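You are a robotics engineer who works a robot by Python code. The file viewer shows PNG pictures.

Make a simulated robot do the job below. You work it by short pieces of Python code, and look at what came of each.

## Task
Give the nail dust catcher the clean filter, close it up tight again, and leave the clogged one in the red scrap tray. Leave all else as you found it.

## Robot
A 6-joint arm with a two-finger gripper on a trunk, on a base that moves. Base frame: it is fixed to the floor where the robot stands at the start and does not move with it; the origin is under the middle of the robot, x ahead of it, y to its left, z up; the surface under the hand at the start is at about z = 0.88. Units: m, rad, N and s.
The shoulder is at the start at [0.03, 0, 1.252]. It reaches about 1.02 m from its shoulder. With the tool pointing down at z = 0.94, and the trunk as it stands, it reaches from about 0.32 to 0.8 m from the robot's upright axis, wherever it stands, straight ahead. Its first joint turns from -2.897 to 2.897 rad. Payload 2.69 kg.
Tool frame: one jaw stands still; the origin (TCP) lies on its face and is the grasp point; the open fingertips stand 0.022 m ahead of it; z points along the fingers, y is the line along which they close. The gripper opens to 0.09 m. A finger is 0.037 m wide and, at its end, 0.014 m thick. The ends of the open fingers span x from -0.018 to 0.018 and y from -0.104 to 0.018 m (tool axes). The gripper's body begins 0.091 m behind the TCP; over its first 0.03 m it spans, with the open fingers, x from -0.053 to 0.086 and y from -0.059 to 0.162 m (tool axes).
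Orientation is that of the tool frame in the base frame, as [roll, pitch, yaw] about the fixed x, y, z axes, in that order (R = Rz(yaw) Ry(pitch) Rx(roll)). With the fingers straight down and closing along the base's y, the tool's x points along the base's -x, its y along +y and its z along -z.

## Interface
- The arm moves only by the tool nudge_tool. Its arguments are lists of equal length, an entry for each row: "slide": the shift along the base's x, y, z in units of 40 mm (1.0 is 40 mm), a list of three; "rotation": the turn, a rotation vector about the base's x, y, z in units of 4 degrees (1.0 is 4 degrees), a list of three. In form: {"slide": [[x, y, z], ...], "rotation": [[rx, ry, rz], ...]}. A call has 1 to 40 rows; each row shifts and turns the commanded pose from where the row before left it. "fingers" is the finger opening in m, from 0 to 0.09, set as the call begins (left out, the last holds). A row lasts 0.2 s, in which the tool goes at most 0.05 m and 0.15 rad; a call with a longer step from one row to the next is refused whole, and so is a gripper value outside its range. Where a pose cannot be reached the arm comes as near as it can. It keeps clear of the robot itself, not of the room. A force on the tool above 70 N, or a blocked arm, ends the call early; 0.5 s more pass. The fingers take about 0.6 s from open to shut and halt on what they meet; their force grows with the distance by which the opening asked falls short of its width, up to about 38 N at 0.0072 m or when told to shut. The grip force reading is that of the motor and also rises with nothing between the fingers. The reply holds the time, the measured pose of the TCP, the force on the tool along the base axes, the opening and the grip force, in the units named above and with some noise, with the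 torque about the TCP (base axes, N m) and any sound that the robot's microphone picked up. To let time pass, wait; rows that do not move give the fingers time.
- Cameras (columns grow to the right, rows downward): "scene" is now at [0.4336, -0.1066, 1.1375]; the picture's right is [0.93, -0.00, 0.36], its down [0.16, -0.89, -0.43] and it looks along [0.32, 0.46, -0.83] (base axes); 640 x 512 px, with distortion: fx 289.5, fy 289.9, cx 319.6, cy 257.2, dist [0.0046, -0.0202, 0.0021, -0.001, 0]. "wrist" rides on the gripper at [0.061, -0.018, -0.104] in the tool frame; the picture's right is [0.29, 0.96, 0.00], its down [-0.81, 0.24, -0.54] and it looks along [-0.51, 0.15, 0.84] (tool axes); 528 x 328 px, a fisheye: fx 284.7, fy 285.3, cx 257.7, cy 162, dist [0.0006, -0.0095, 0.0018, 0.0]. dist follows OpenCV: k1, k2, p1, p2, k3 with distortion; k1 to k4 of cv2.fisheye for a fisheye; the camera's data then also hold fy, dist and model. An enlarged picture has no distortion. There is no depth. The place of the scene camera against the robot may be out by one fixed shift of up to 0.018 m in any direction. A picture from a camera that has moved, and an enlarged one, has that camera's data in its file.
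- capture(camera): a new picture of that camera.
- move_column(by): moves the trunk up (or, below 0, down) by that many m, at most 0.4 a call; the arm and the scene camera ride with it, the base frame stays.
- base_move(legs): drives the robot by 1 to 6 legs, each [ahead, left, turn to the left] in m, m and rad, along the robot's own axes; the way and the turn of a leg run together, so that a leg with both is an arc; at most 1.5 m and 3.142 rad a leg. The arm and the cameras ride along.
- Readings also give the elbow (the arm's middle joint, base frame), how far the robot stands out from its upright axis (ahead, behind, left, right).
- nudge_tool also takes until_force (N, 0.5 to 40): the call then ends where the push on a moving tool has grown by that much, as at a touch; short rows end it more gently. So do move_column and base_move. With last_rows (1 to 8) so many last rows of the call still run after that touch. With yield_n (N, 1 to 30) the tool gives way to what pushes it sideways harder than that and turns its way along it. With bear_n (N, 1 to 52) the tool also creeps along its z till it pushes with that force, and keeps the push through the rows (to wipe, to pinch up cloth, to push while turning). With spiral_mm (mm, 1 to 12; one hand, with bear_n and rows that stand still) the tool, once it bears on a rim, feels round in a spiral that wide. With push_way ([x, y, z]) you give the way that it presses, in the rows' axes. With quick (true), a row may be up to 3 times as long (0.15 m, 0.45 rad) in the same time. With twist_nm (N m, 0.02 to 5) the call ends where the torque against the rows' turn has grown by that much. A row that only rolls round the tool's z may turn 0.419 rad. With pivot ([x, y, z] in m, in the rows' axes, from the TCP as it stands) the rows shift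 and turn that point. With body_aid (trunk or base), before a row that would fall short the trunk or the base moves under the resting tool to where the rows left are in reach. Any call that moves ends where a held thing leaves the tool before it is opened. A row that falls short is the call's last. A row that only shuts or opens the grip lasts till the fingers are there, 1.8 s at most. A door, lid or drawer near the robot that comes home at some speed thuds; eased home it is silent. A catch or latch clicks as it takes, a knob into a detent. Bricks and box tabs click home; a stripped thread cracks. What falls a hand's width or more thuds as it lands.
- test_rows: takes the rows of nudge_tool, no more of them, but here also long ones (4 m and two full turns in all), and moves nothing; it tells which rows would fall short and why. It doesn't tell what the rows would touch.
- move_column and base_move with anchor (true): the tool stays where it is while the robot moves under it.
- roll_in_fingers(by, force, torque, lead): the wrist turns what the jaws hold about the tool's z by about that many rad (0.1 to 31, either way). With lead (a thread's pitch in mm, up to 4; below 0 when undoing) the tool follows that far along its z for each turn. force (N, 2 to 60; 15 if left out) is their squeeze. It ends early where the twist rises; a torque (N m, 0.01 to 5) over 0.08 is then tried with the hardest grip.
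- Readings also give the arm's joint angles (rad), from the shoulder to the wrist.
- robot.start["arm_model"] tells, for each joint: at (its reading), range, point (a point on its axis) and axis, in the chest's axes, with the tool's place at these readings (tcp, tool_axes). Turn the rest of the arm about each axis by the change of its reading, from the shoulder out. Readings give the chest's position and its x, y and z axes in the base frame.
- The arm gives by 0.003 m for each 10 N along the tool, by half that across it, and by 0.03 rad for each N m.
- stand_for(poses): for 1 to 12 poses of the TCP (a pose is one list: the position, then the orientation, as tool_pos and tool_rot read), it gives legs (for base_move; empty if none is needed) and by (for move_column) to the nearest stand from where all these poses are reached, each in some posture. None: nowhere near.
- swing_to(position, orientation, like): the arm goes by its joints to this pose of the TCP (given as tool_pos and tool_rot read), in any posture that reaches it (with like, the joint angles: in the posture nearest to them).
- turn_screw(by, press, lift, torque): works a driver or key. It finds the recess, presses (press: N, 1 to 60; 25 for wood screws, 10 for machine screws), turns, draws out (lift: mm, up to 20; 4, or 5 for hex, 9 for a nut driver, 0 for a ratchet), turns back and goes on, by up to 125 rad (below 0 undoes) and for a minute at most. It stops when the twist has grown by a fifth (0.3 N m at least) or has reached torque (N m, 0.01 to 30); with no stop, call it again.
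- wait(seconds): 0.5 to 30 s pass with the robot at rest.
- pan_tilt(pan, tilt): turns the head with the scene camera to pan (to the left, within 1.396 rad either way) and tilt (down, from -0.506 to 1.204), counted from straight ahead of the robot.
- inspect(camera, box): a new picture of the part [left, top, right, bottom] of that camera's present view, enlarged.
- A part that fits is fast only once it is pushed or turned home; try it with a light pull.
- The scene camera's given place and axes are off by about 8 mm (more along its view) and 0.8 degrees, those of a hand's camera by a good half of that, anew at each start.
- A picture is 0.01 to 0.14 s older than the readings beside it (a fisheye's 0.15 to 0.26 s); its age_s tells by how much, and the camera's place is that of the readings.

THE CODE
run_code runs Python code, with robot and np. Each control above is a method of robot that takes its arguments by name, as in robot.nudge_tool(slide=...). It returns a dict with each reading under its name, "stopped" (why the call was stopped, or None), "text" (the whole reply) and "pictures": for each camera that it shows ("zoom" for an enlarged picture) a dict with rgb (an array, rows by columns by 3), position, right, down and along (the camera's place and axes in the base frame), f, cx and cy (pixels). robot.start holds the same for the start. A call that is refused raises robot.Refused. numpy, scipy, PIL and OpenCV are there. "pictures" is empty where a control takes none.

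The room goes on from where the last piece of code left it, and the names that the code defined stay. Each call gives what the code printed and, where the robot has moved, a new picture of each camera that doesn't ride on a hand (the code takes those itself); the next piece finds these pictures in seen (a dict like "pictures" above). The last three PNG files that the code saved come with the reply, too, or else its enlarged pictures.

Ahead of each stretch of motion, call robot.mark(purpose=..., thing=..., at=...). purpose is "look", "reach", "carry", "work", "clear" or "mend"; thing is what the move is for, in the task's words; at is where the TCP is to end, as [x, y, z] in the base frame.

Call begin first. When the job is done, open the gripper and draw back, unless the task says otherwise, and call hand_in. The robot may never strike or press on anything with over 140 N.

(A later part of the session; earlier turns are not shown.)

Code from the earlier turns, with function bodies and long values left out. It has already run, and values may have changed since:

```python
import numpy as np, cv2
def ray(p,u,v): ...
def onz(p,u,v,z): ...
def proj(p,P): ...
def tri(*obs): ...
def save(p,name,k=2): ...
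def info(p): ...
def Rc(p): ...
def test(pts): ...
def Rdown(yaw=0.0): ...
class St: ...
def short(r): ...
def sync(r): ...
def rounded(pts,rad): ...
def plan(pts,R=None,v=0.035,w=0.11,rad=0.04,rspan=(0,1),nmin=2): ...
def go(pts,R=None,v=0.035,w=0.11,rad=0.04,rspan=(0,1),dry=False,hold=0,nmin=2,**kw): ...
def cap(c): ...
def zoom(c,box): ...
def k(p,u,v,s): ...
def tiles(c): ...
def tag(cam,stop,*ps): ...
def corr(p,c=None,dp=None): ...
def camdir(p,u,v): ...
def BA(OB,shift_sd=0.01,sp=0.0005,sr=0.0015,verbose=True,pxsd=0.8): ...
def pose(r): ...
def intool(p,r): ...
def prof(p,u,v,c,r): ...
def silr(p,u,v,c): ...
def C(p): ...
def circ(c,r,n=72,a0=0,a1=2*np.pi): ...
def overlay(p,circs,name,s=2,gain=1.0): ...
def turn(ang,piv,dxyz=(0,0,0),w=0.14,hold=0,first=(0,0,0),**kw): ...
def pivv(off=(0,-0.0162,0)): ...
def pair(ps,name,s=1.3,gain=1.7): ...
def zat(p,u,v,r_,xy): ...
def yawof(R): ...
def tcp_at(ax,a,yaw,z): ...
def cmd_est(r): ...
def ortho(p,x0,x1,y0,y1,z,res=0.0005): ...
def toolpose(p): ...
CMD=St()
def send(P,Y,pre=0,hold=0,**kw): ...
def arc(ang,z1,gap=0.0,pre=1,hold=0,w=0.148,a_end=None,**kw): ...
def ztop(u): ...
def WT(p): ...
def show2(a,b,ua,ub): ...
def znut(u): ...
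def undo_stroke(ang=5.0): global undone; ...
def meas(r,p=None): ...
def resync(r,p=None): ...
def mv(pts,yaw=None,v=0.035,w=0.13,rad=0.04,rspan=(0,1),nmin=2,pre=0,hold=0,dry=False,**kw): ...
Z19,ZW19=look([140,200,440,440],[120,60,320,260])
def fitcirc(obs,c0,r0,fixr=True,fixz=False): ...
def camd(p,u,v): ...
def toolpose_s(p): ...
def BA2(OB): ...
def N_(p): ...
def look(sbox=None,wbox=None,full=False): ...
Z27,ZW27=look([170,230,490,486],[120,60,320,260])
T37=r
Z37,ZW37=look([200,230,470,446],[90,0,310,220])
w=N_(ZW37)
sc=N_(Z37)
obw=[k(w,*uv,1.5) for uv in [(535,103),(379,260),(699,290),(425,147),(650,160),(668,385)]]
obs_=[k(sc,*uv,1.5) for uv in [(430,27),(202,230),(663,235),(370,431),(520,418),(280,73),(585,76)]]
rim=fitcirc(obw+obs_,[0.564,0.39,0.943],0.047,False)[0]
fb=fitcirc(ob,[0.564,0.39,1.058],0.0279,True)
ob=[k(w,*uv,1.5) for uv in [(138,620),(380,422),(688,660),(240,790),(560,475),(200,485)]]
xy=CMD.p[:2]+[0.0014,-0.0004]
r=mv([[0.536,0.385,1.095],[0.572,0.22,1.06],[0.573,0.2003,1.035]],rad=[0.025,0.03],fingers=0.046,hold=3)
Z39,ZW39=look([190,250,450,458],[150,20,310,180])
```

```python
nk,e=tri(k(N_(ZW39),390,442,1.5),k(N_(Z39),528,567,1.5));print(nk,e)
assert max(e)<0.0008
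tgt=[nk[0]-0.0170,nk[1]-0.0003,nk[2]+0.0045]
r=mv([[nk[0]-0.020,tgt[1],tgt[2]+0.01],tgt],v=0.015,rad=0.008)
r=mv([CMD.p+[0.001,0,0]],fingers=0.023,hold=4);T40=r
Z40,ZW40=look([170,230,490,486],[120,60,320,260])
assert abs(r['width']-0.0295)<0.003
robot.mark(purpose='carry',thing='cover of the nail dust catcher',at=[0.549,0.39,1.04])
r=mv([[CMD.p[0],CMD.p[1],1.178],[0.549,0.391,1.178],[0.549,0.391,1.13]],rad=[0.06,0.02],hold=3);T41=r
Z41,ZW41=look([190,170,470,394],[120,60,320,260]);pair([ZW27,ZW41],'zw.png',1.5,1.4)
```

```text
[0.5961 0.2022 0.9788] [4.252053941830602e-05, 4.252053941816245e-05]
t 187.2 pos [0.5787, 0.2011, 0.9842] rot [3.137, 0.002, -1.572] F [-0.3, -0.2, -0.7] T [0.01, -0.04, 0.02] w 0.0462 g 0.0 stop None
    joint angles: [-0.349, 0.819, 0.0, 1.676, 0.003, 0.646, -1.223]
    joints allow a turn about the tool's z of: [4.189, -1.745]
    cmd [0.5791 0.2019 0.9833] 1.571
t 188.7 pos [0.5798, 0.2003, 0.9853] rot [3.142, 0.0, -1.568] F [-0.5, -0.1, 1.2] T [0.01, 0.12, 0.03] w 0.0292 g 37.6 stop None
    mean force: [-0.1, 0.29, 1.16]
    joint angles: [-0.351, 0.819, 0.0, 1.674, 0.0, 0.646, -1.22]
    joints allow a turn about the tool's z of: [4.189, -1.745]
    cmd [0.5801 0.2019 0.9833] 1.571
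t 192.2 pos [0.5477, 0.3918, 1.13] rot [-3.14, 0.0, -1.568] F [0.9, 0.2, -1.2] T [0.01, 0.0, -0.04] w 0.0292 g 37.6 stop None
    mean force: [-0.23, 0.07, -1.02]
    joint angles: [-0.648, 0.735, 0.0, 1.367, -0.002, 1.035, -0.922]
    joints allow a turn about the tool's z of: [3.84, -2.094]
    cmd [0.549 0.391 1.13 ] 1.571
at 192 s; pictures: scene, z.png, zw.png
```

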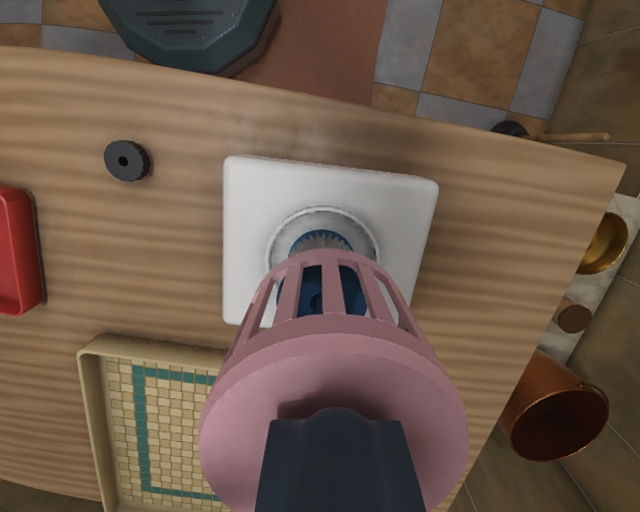

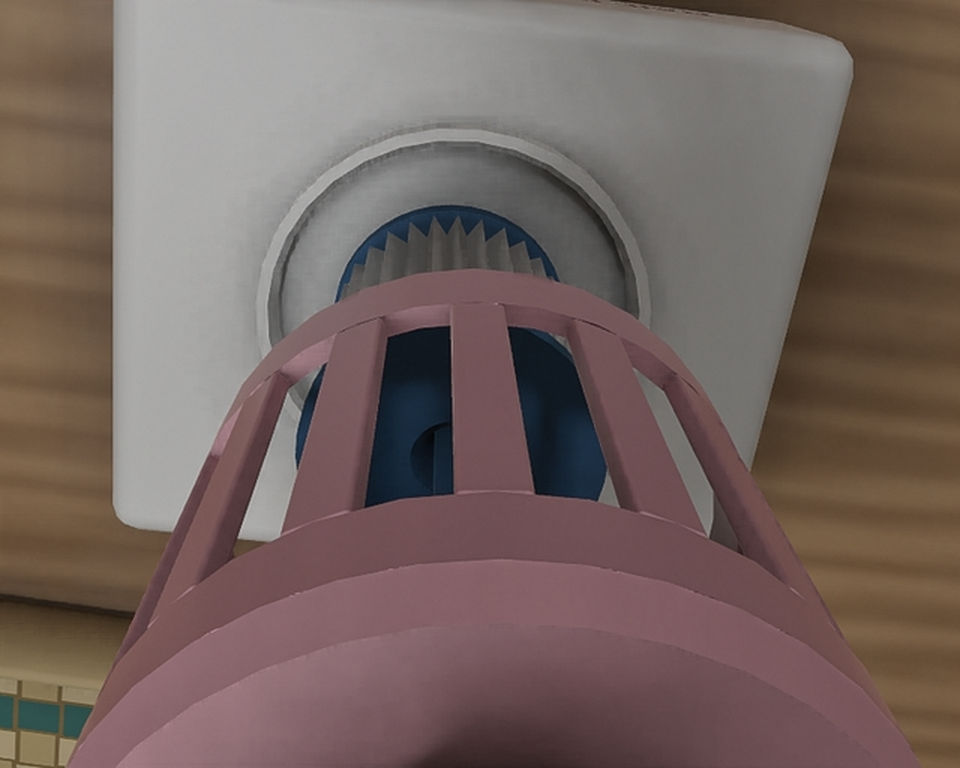

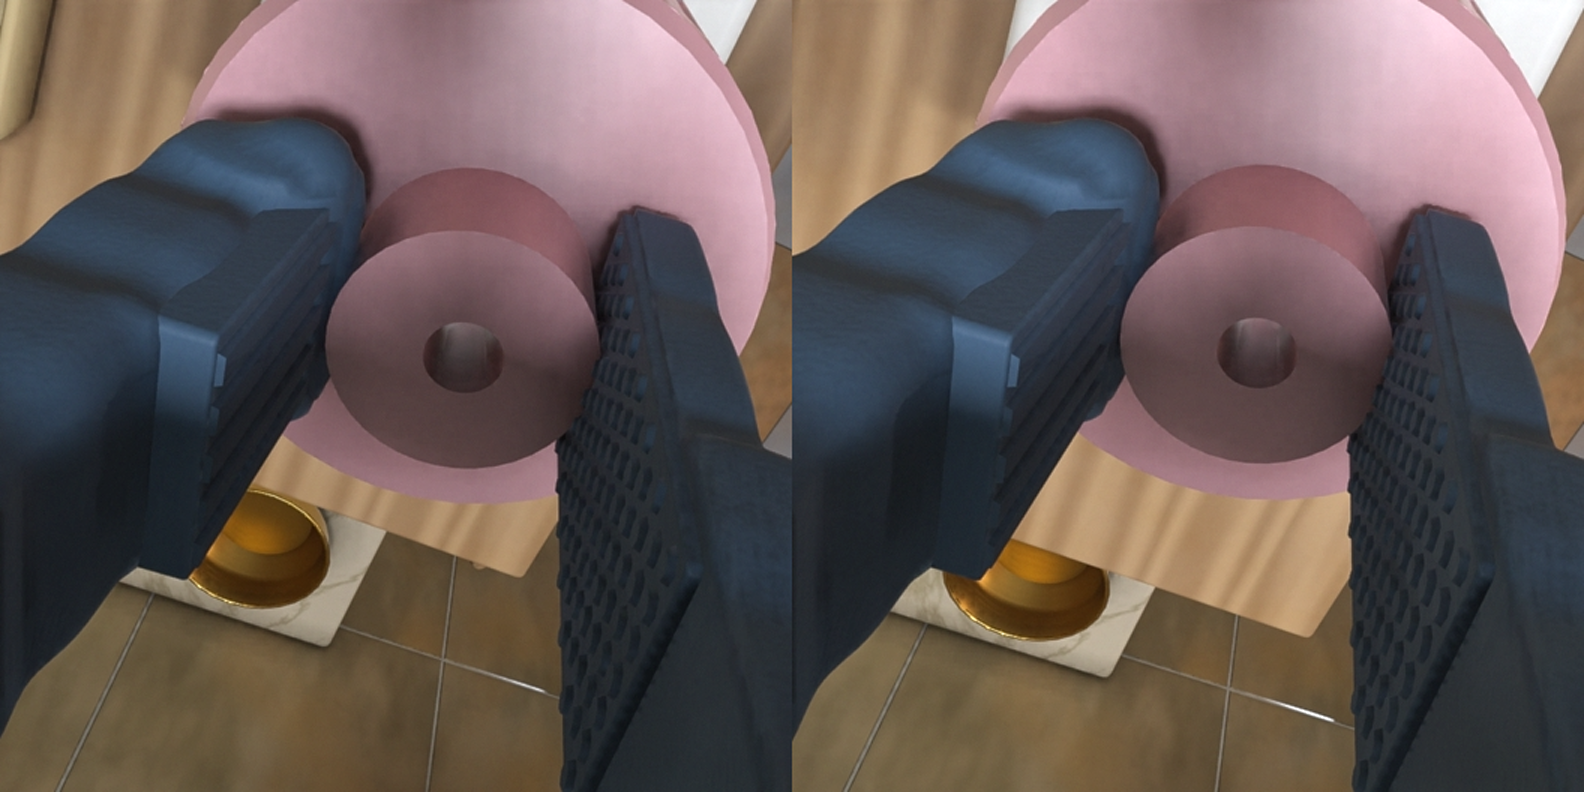

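```python
w=N_(ZW41);sc=N_(Z41)
obs_=[k(sc,*uv,1.5) for uv in [(452,127),(256,305),(651,305),(320,170),(590,176),(272,235),(635,240)]]
rim=fitcirc(obs_,[0.564,0.39,0.9437],0.0468,True,True);print(rim)
hole=onz(*k(w,1256-792,352,1.5),CMD.p[2]-0.0045);print(hole)
ob=[k(sc,*uv,1.5) for uv in [(477,268),(340,300),(275,345),(600,294),(670,344)]]
print('cover bottom',fitcirc(ob,[0.564,0.39,CMD.p[2]-0.1032],0.0413,True,True))
d=rim[0][:2]-hole[:2];print(d)
xy=CMD.p[:2]+d
r=mv([[*xy,1.115],[*xy,1.083]],v=0.015,rad=0.01,hold=3);T42=r
Z42,ZW42,W42=look([190,170,470,394],[120,0,320,200],True)
```

```text
(array([0.5639, 0.3891, 0.9437, 0.0468]), np.float64(0.0005292958450908297))
[0.5642 0.391  1.1255]
cover bottom (array([0.5635, 0.3916, 1.0268, 0.0413]), np.float64(0.00014256004389164717))
[-0.0002 -0.0019]
t 194.1 pos [0.5484, 0.3892, 1.0837] rot [-3.14, 0.0, -1.568] F [0.8, 1.0, -0.3] T [-0.02, 0.03, -0.03] w 0.0292 g 37.4 stop None
    mean force: [-0.5, 0.03, -0.45]
    joint angles: [-0.646, 0.789, 0.0, 1.401, -0.002, 0.946, -0.923]
    joints allow a turn about the tool's z of: [3.84, -2.094]
    cmd [0.5488 0.3891 1.083 ] 1.571
at 194 s; pictures: scene, z.png, zw.png, w.png
```

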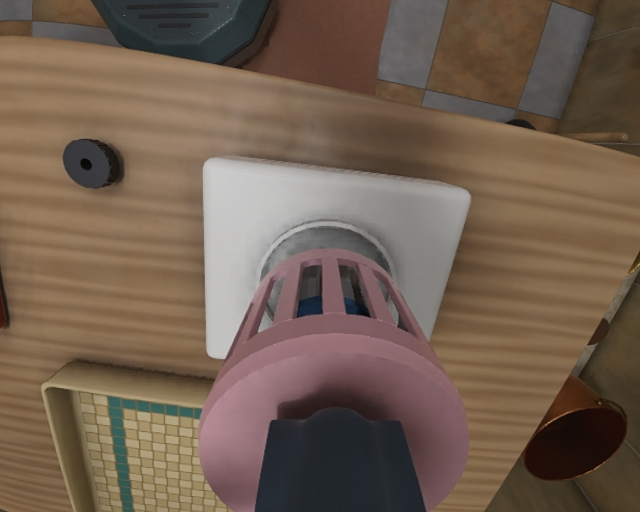

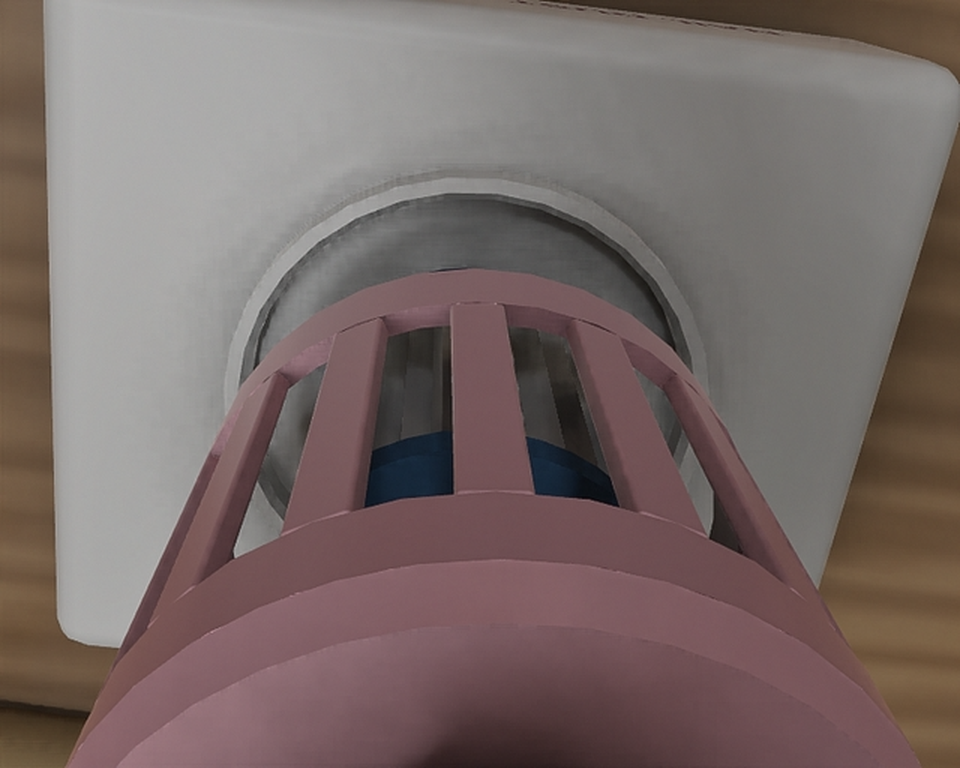

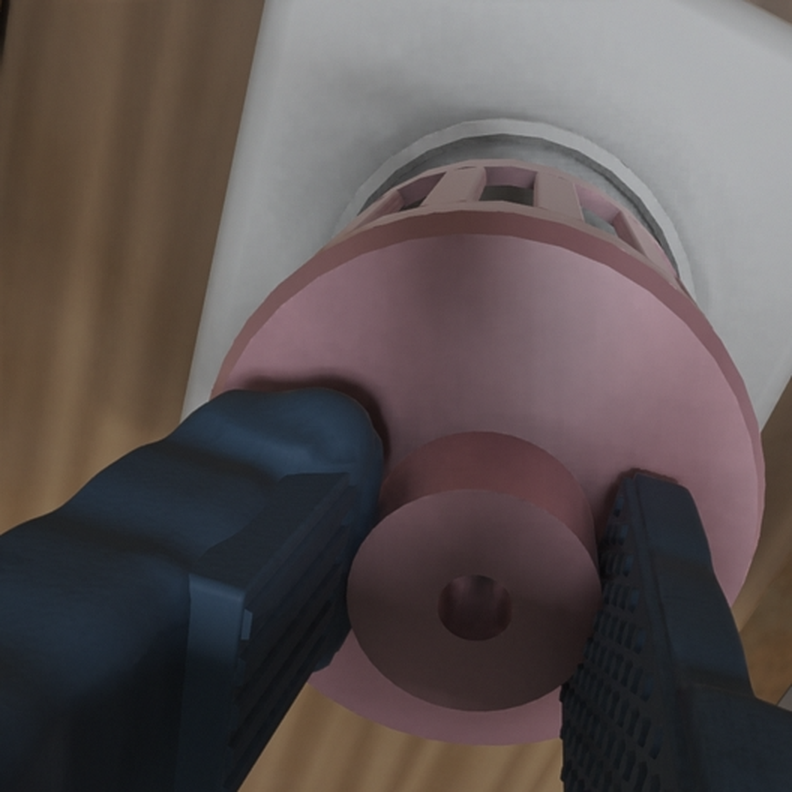

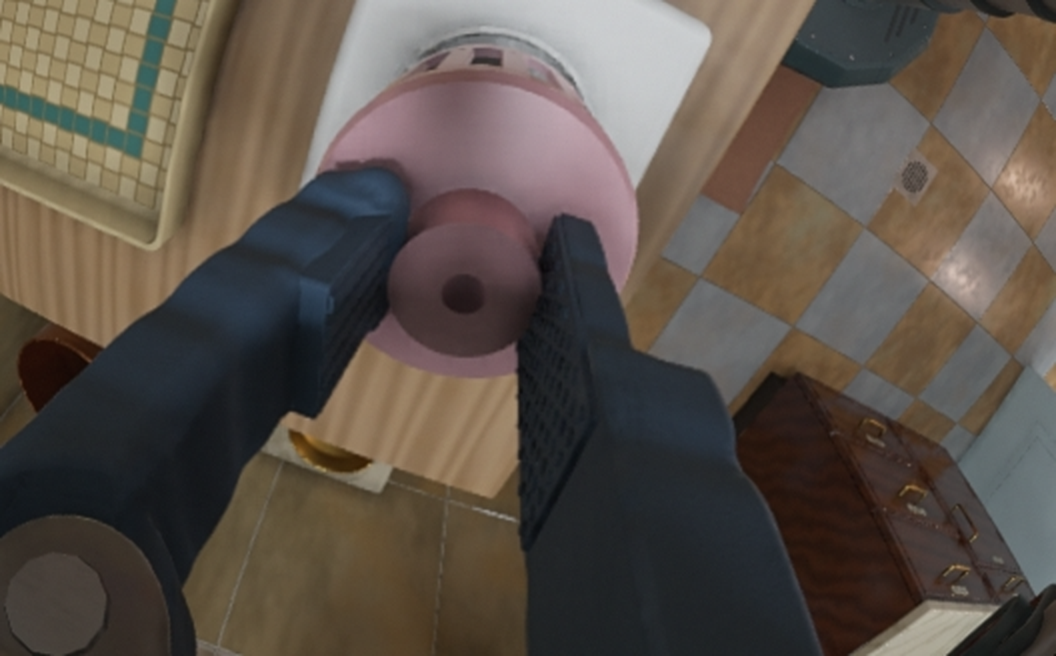

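```python
w=N_(ZW42);sc=N_(Z42)
obs_=[k(sc,*uv,1.5) for uv in [(465,177),(224,395),(708,375),(300,235),(630,238),(245,305),(685,305)]]
obw=[k(w,*uv,1.5) for uv in [(510,118),(400,151),(345,210),(610,155),(675,225),(694,280)]]
print(fitcirc(obs_,[0.564,0.39,0.9437],0.0468,True,True),fitcirc(obw,[0.564,0.39,0.9437],0.0468,True,True))
rim=fitcirc(obs_+obw,[0.564,0.39,0.9437],0.0468,True,False);print(rim)
hole=onz(*k(w,475,607,1.5),CMD.p[2]-0.0045);print(hole)
d=rim[0][:2]-hole[:2];print(d);assert np.linalg.norm(d)<0.002
xy=CMD.p[:2]+d*0.8
r=mv([[*xy,1.080],[*xy,1.034]],v=0.003,rad=0.002,until_force=4);T43=r
Z43,ZW43=look([170,230,490,486],[120,60,320,260])
```

```text
(array([0.5644, 0.3892, 0.9437, 0.0468]), np.float64(0.00048414193294731706)) (array([0.5645, 0.3898, 0.9437, 0.0468]), np.float64(0.0003541508156564843))
(array([0.5645, 0.3895, 0.9424, 0.0468]), np.float64(0.0006372870374271797))
[0.5638 0.3891 1.0785]
[0.0007 0.0004]
t 198.3 pos [0.5496, 0.3892, 1.0414] rot [-3.14, 0.0, -1.568] F [0.6, -0.2, 0.0] T [0.03, 0.02, -0.02] w 0.0292 g 36.5 stop stopped in row 18: the force on the tool changed by as much as was asked; the commanded pose now lies on the row's line, as far along as the tool got
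    joint angles: [-0.644, 0.848, 0.0, 1.415, -0.002, 0.873, -0.925]
    joints allow a turn about the tool's z of: [3.84, -2.094]
    stopped in row 18: the force on the tool changed by as much as was asked; the commanded pose now lies on the row's line, as far along as the tool got
    cmd [0.5493 0.3895 1.034 ] 1.571
    resync [0.5494 0.3893 1.0408] 1.573592653589793
at 198 s; pictures: scene, z.png, zw.png
```

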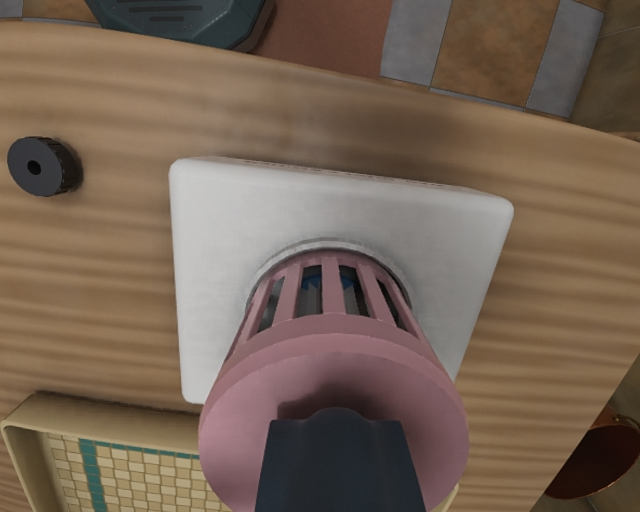

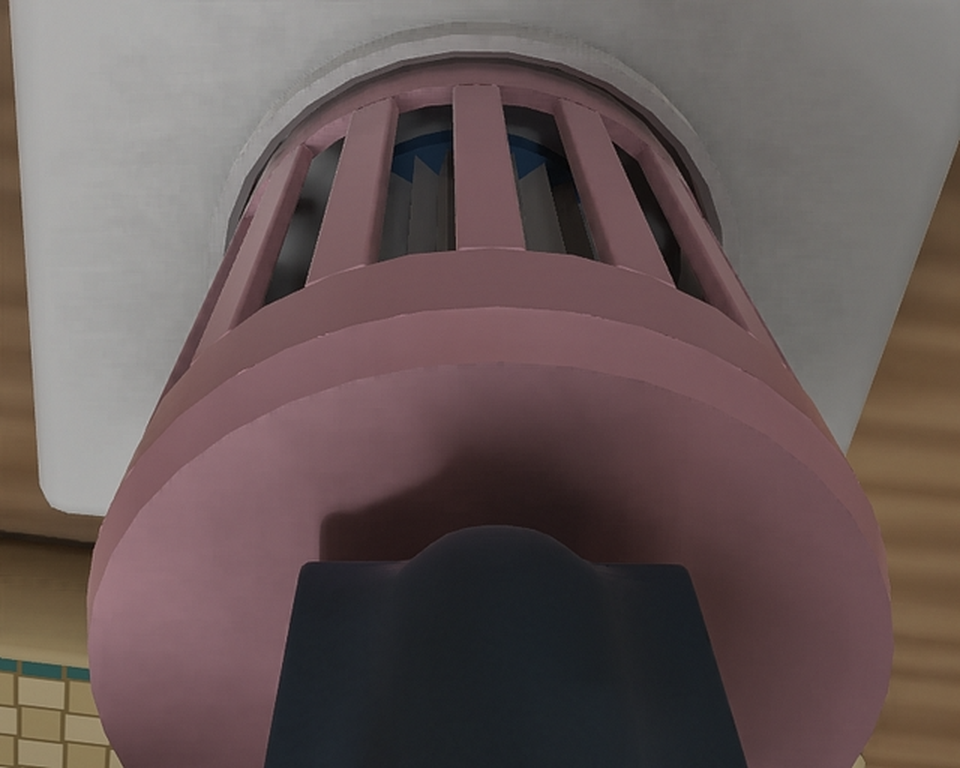

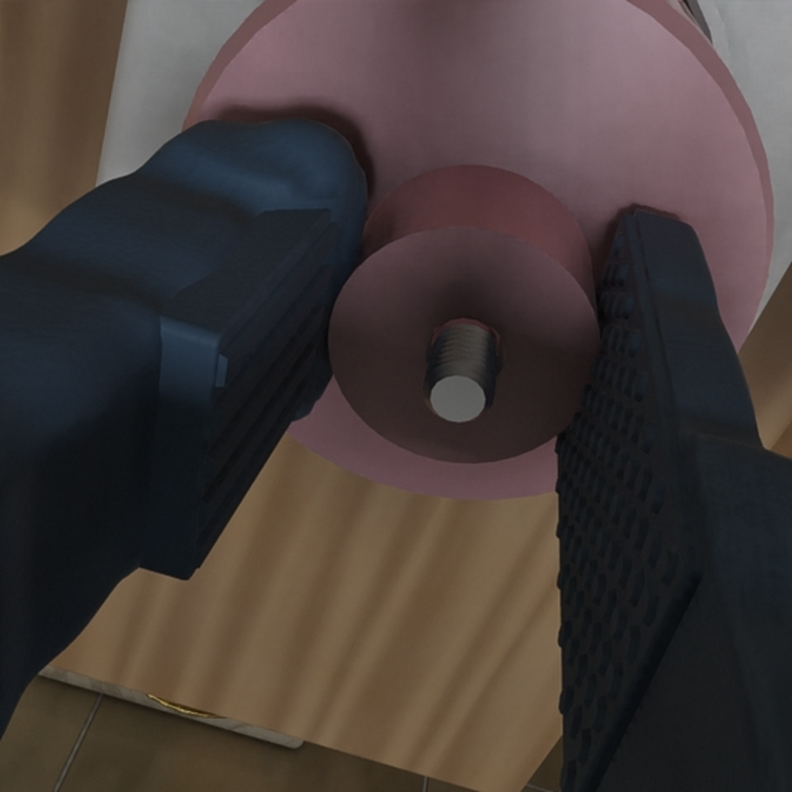

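```python
robot.mark(purpose='clear',thing='cover of the nail dust catcher',at=[0.546,0.389,1.075])
r=mv([CMD.p+[-0.003,0,0.002],[CMD.p[0]-0.003,CMD.p[1],1.075]],np.pi/2,v=0.02,rad=0.002,fingers=0.046,pre=3,hold=2);T44=r
Z44,ZW44=look([190,250,450,458],[150,40,310,200]);save(ZW44,'a.png',1.5)
robot.mark(purpose='reach',thing='nut of the nail dust catcher',at=[0.469,0.2144,0.9025])
r=mv([[0.54,0.375,1.092],[0.465,0.225,1.06],[0.464,0.2144,0.945]],rad=[0.015,0.07],hold=3);T45=r
Z45,ZW45=look([200,300,440,492],[140,20,320,200])
```

```text
t 200.0 pos [0.5454, 0.3909, 1.0755] rot [3.142, -0.002, -1.568] F [0.4, 0.3, 1.3] T [0.01, 0.0, -0.02] w 0.0457 g 0.1 stop None
    mean force: [-0.29, -0.32, 0.18]
    joint angles: [-0.649, 0.794, 0.0, 1.415, -0.002, 0.929, -0.922]
    joints allow a turn about the tool's z of: [3.84, -2.094]
    cmd [0.5464 0.3893 1.075 ] 1.571
t 202.9 pos [0.4631, 0.2129, 0.946] rot [-3.14, 0.0, -1.568] F [0.5, -0.3, -0.2] T [0.01, 0.0, 0.0] w 0.0457 g 0.0 stop None
    mean force: [0.01, 0.06, -0.2]
    joint angles: [-0.459, 0.754, 0.0, 2.019, 0.0, 0.365, -1.112]
    joints allow a turn about the tool's z of: [4.014, -1.92]
    cmd [0.464  0.2144 0.945 ] 1.571
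at 203 s; pictures: scene, a.png, z.png, zw.png
```

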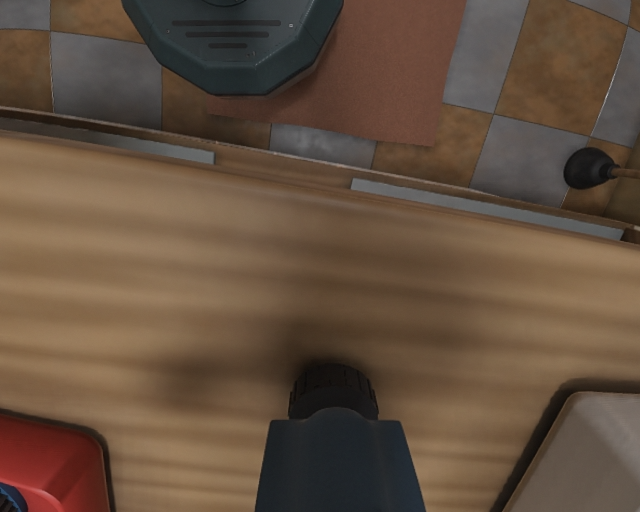

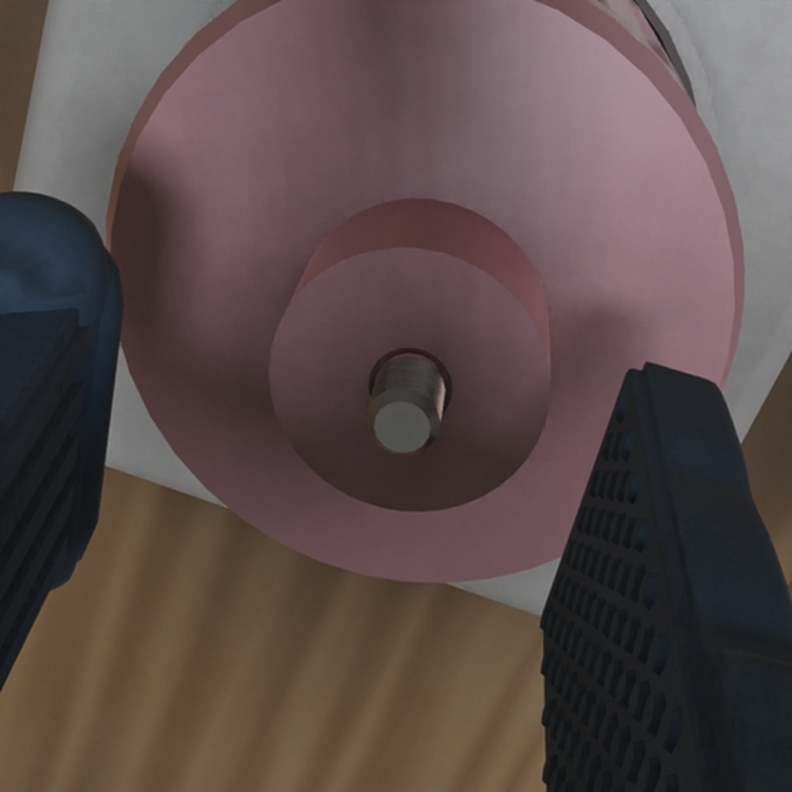

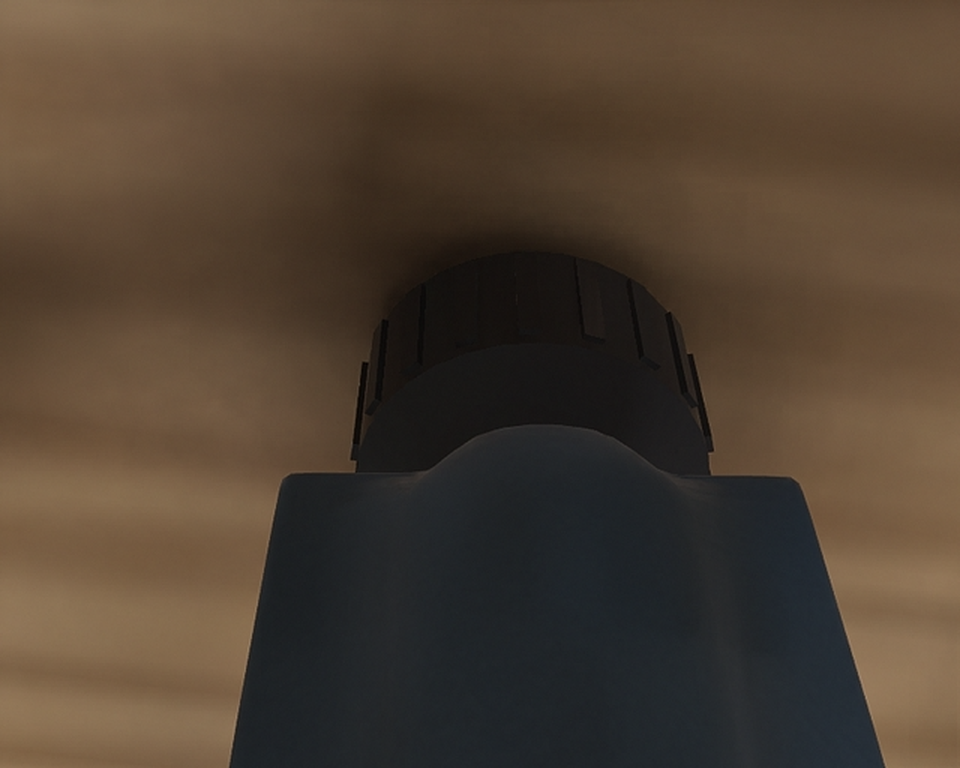

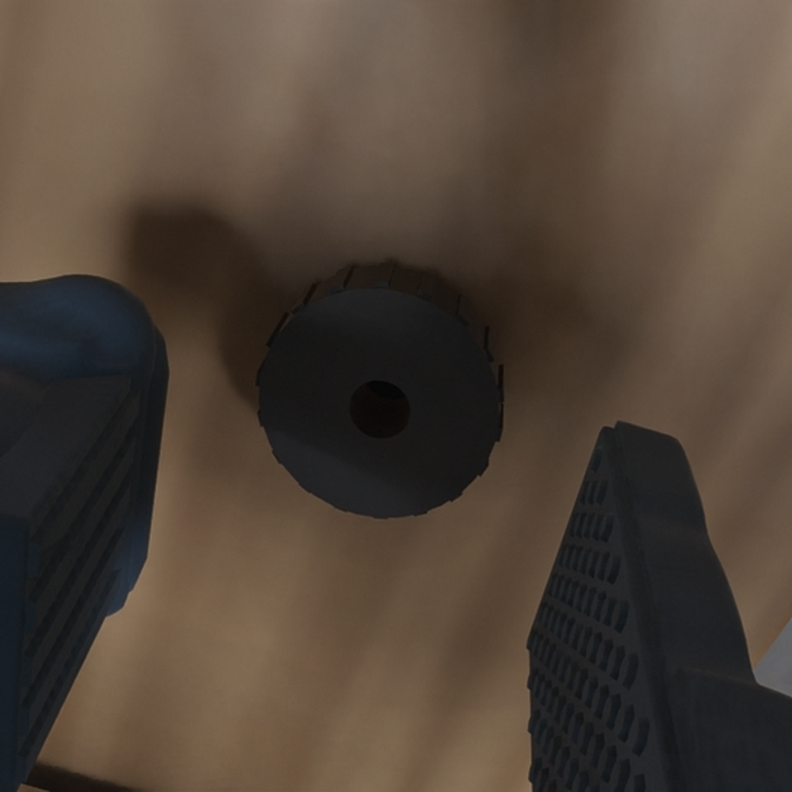

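```python
w=N_(ZW45);sc=N_(Z45)
ob=[k(w,*uv,1.5) for uv in [(259,400),(498,410),(385,517),(372,288)]]+[k(sc,*uv,1.5) for uv in [(530,342),(420,370),(655,375)]]
ft=fitcirc(ob,[0.4865,0.2144,0.894],0.0165,False);print(ft);c=onz(*k(w,380,409,1.5),ft[0][2]);print(c)
w=N_(ZW44);print('neck',onz(*k(w,411,387,1.5),1.0360),'stud',onz(*k(w,402,426,1.5),1.0465))
ob=[k(w,*uv,1.5) for uv in [(269,372),(551,390),(415,511),(405,247)]];print(fitcirc(ob,[0.565,0.389,1.036],0.016,True))
xy=np.array([c[0]-0.0185,c[1]])
r=mv([[c[0]-0.021,c[1],0.922],[*xy,0.909]],v=0.012,rad=0.005)
r=mv([[*xy,0.898]],v=0.0015,until_force=2.5);T46=r
ZW46,=look(None,[120,60,320,260])
r=mv([CMD.p+[0.0012,0,0.0003]],fingers=0.027,hold=4);T47=r
ZW47,=look(None,[120,60,320,260]);pair([ZW46,ZW47],'zw.png',1.5,2.5)
```

```text
(array([0.4888, 0.2159, 0.8948, 0.0167]), np.float64(0.00022838309725380437))
[0.4887 0.2158 0.8948]
neck [0.5655 0.3894 1.036 ] stud [0.5656 0.3895 1.0465]
(array([0.5655, 0.39  , 1.0346, 0.016 ]), np.float64(1.9572182095285717e-05))
t 204.4 pos [0.4696, 0.2156, 0.9089] rot [3.142, 0.0, -1.568] F [0.3, 0.0, -0.2] T [0.0, -0.03, 0.0] w 0.0457 g 0.0 stop None
    joint angles: [-0.456, 0.845, 0.0, 1.974, 0.0, 0.319, -1.115]
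    joints allow a turn about the tool's z of: [4.014, -1.92]
    cmd [0.4702 0.2158 0.909 ] 1.571
t 206.7 pos [0.4702, 0.2154, 0.9026] rot [-3.14, 0.0, -1.568] F [0.0, -0.2, 1.8] T [-0.05, 0.03, 0.05] w 0.0457 g 0.0 stop stopped in row 9: the force on the tool changed by as much as was asked; the commanded pose now lies on the row's line, as far along as the tool got
    joint angles: [-0.456, 0.86, 0.0, 1.97, 0.0, 0.307, -1.115]
    joints allow a turn about the tool's z of: [4.014, -1.92]
    stopped in row 9: the force on the tool changed by as much as was asked; the commanded pose now lies on the row's line, as far along as the tool got
    cmd [0.4702 0.2158 0.898 ] 1.571
    resync [0.4699 0.2147 0.9026] 1.573592653589793
t 208.2 pos [0.471, 0.2148, 0.9024] rot [3.14, -0.002, -1.568] F [-0.1, 0.2, 0.4] T [-0.01, -0.02, 0.0] w 0.0303 g 18.6 stop None
    mean force: [0.33, -0.25, 0.11]
    joint angles: [-0.456, 0.86, 0.0, 1.965, -0.003, 0.314, -1.112]
    joints allow a turn about the tool's z of: [4.014, -1.92]
    cmd [0.4711 0.2147 0.9029] 1.574
at 208 s; pictures: scene, zw.png
```

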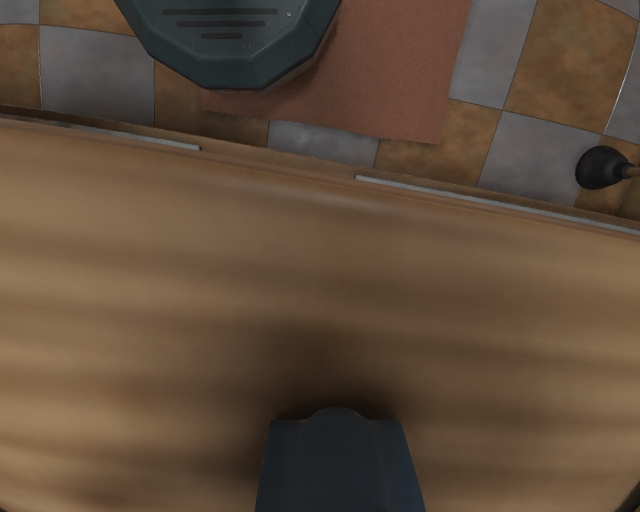

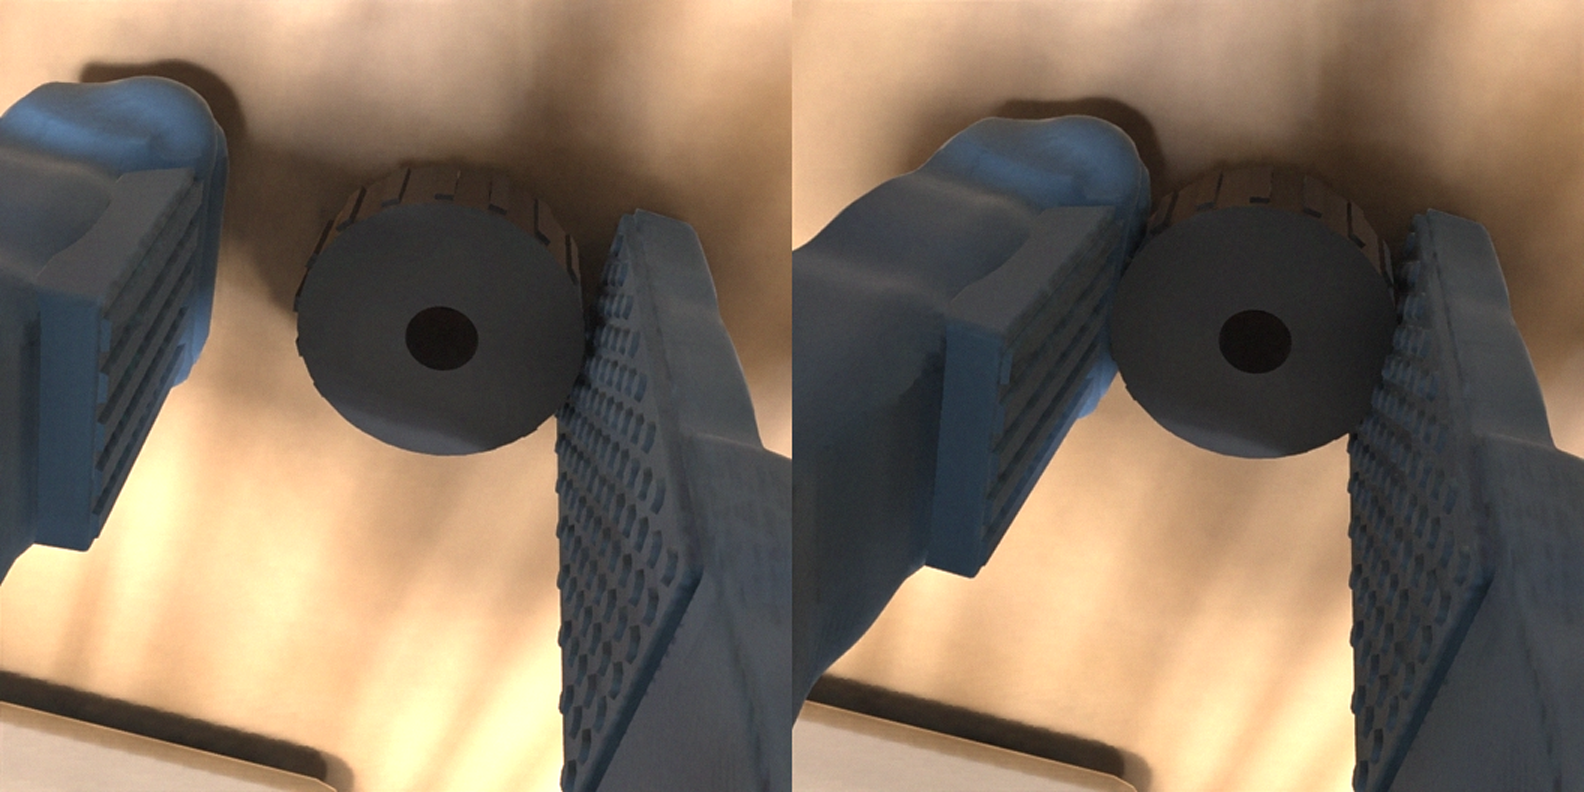

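```python
wt=WT(ZW47);ob=[k(wt,u-792,v,1.5) for u,v in [(1111,335),(1260,458),(1250,204),(1160,240),(1345,242),(1160,422),(1335,438)]]
print(fitcirc(ob,[0,-0.016,0.008],0.0167,True));NT=onz(*k(wt,1255-792,341,1.5),0.008);print(NT)
def tcp_for(ax,off,yaw,z):
    v=Rdown(yaw).apply(off);return np.array([ax[0]-v[0],ax[1]-v[1],z])
AXC=np.array([0.565,0.3897])
tgt=tcp_for(AXC,NT,3.39,1.075)
robot.mark(purpose='carry',thing='nut of the nail dust catcher',at=tgt.tolist())
r=mv([[CMD.p[0],CMD.p[1],1.06],[0.52,0.30,1.098],[tgt[0],tgt[1],1.098],tgt],3.39,rad=[0.06,0.04,0.02],rspan=(0.12,0.95),fingers=0.026,hold=3);T48=r
Z48,ZW48=look([140,200,440,440],[150,60,310,220]);pair([ZW48],'zw.png',2,1.5)
```

```text
(array([-0.0002, -0.0154,  0.0071,  0.0167]), np.float64(0.00043355049495158796))
[-0.0005 -0.0154  0.008 ]
t 213.1 pos [0.567, 0.3756, 1.0737] rot [-3.139, 0.003, 0.248] F [-0.3, 0.9, 0.6] T [0.02, 0.0, 0.0] w 0.0303 g 22.7 stop None
    mean force: [-0.12, -0.06, -0.33]
    joint angles: [-0.609, 0.82, 0.0, 1.368, 0.005, 0.949, -2.784]
    joints allow a turn about the tool's z of: [5.76, -0.175]
    cmd [0.5693 0.3749 1.075 ] 3.39
at 213 s; pictures: scene, z.png, zw.png
```

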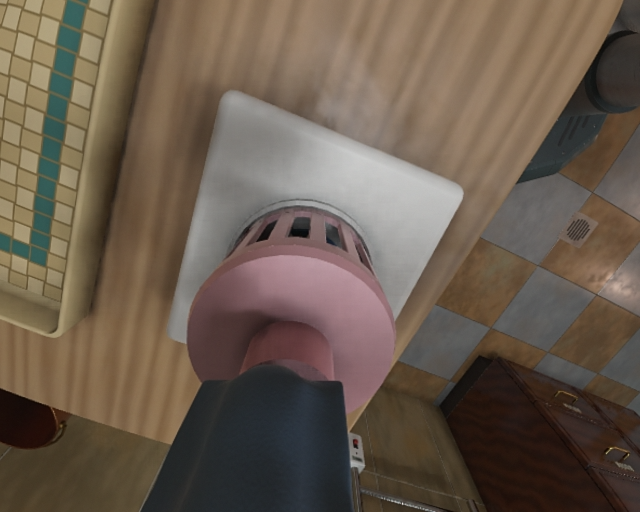

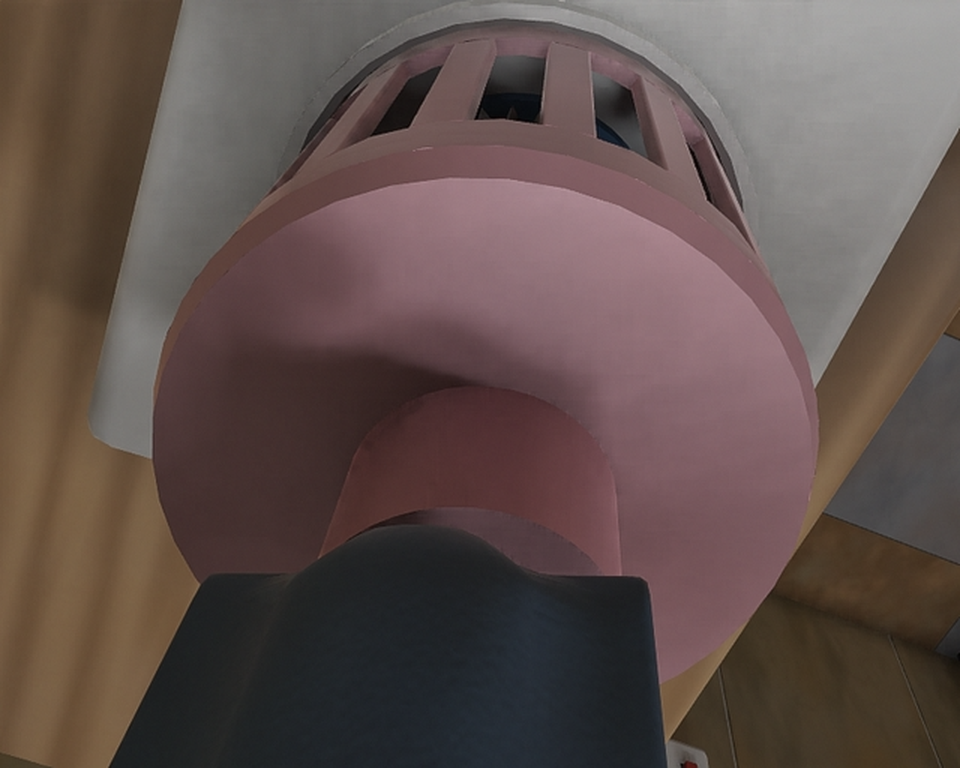

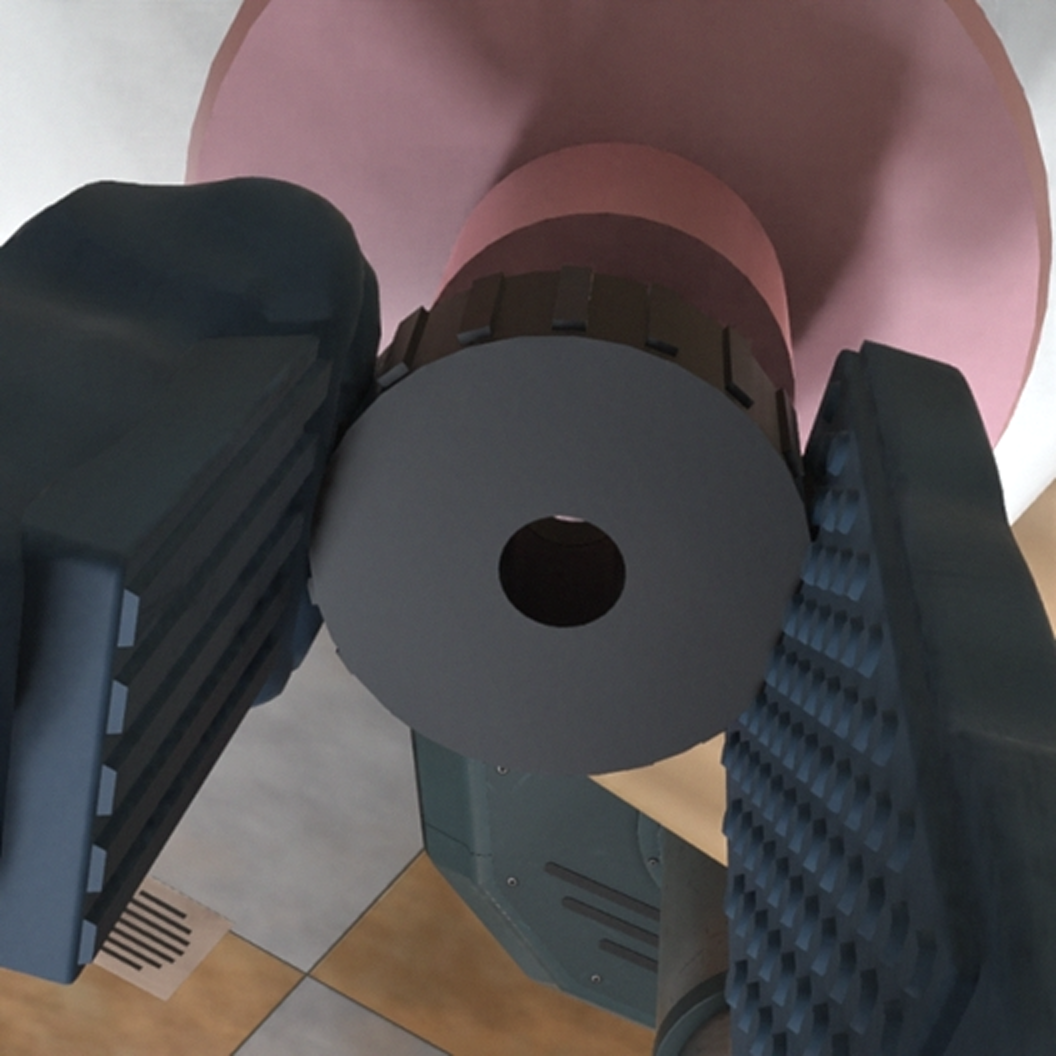

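```python
w=N_(ZW48);sc=N_(Z48)
ob=[k(w,*uv,2) for uv in [(605,212),(520,230),(450,282),(700,242),(770,310)]]+[k(sc,*uv,1.5) for uv in [(460,506),(400,513),(530,520),(590,557)]]
nt=fitcirc(ob,[0.565,0.39,1.036],0.016,True);print('neck top',nt)
ob=[k(w,*uv,2) for uv in [(612,142),(530,162),(470,215),(700,170),(765,230)]]+[k(sc,*uv,1.5) for uv in [(478,386),(410,401),(365,440),(550,404),(597,443)]]
nf=fitcirc(ob,[0.565,0.39,1.017],0.016,True);print('neck foot',nf)
ob=[k(w,*uv,2) for uv in [(310,560),(555,336),(575,774),(400,385),(730,400),(400,718),(700,743),(809,545)]]
nn=fitcirc(ob,[0.565,0.39,1.067],0.0166,True);print('nut',nn,onz(*k(w,562,571,2),CMD.p[2]-0.008))
Z19['cmd']=ZW19['cmd']=np.array([0.5688,0.3746,1.0701]);w=N_(ZW19);sc=N_(Z19)
ob=[k(w,u-792,v,1.5) for u,v in [(1272,92),(1220,106),(1185,141),(1330,111),(1364,154)]]+[k(sc,*uv,1.5) for uv in [(468,422),(400,437),(352,480),(545,441),(600,490)]]
print('ref neck foot',fitcirc(ob,[0.565,0.39,1.017],0.016,True))
ob=[k(w,u-792,v,1.5) for u,v in [(1098,365),(1245,236),(1255,492),(1150,272),(1345,272),(1150,455),(1330,473)]]
print('ref nut',fitcirc(ob,[0.565,0.39,1.067],0.0166,True))
```

```text
neck top (array([0.5654, 0.3882, 1.0381, 0.016 ]), np.float64(0.000327775948756312))
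neck foot (array([0.5655, 0.3881, 1.0185, 0.016 ]), np.float64(0.0003577390977226036))
nut (array([0.566 , 0.3901, 1.0693, 0.0166]), np.float64(0.00017885013288936047)) [0.5649 0.3897 1.067 ]
ref neck foot (array([0.5651, 0.39  , 1.0172, 0.016 ]), np.float64(0.0003514157677225252))
ref nut (array([0.564 , 0.3893, 1.0694, 0.0166]), np.float64(0.0004922839631848162))
at 213 s; pictures: none, as the robot has not moved
```

```python
xy=CMD.p[:2]+[-0.0001,-0.002]
r=mv([[*xy,1.0725],[*xy,1.058]],v=0.0015,rad=0.001,until_force=3);T49=r
r=robot.wait(seconds=0.5);short(r)
Z49,ZW49=look([140,200,440,440],[150,60,310,220]);pair([ZW49],'zw.png',2,1.5)
```

```text
t 215.2 pos [0.5696, 0.3741, 1.0672] rot [-3.137, 0.002, 0.243] F [0.4, 0.9, 0.5] T [0.02, 0.0, 0.02] w 0.0303 g 22.6 stop stopped in row 8: the force on the tool changed by as much as was asked; the commanded pose now lies on the row's line, as far along as the tool got
    joint angles: [-0.604, 0.829, 0.0, 1.372, 0.005, 0.939, -2.786]
    joints allow a turn about the tool's z of: [5.76, -0.175]
    stopped in row 8: the force on the tool changed by as much as was asked; the commanded pose now lies on the row's line, as far along as the tool got
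    cmd [0.5692 0.3729 1.058 ] 3.39
    resync [0.5691 0.3744 1.0671] 3.3845834682241565
t 215.7 pos [0.5696, 0.374, 1.0672] rot [-3.137, 0.002, 0.243] F [-0.2, 0.2, 1.3] T [0.01, -0.01, 0.02] w 0.0303 g 22.2 stop None
    mean force: [0.37, 0.18, 0.72]
    joint angles: [-0.604, 0.829, 0.0, 1.372, 0.007, 0.939, -2.786]
at 216 s; pictures: scene, z.png, zw.png
```

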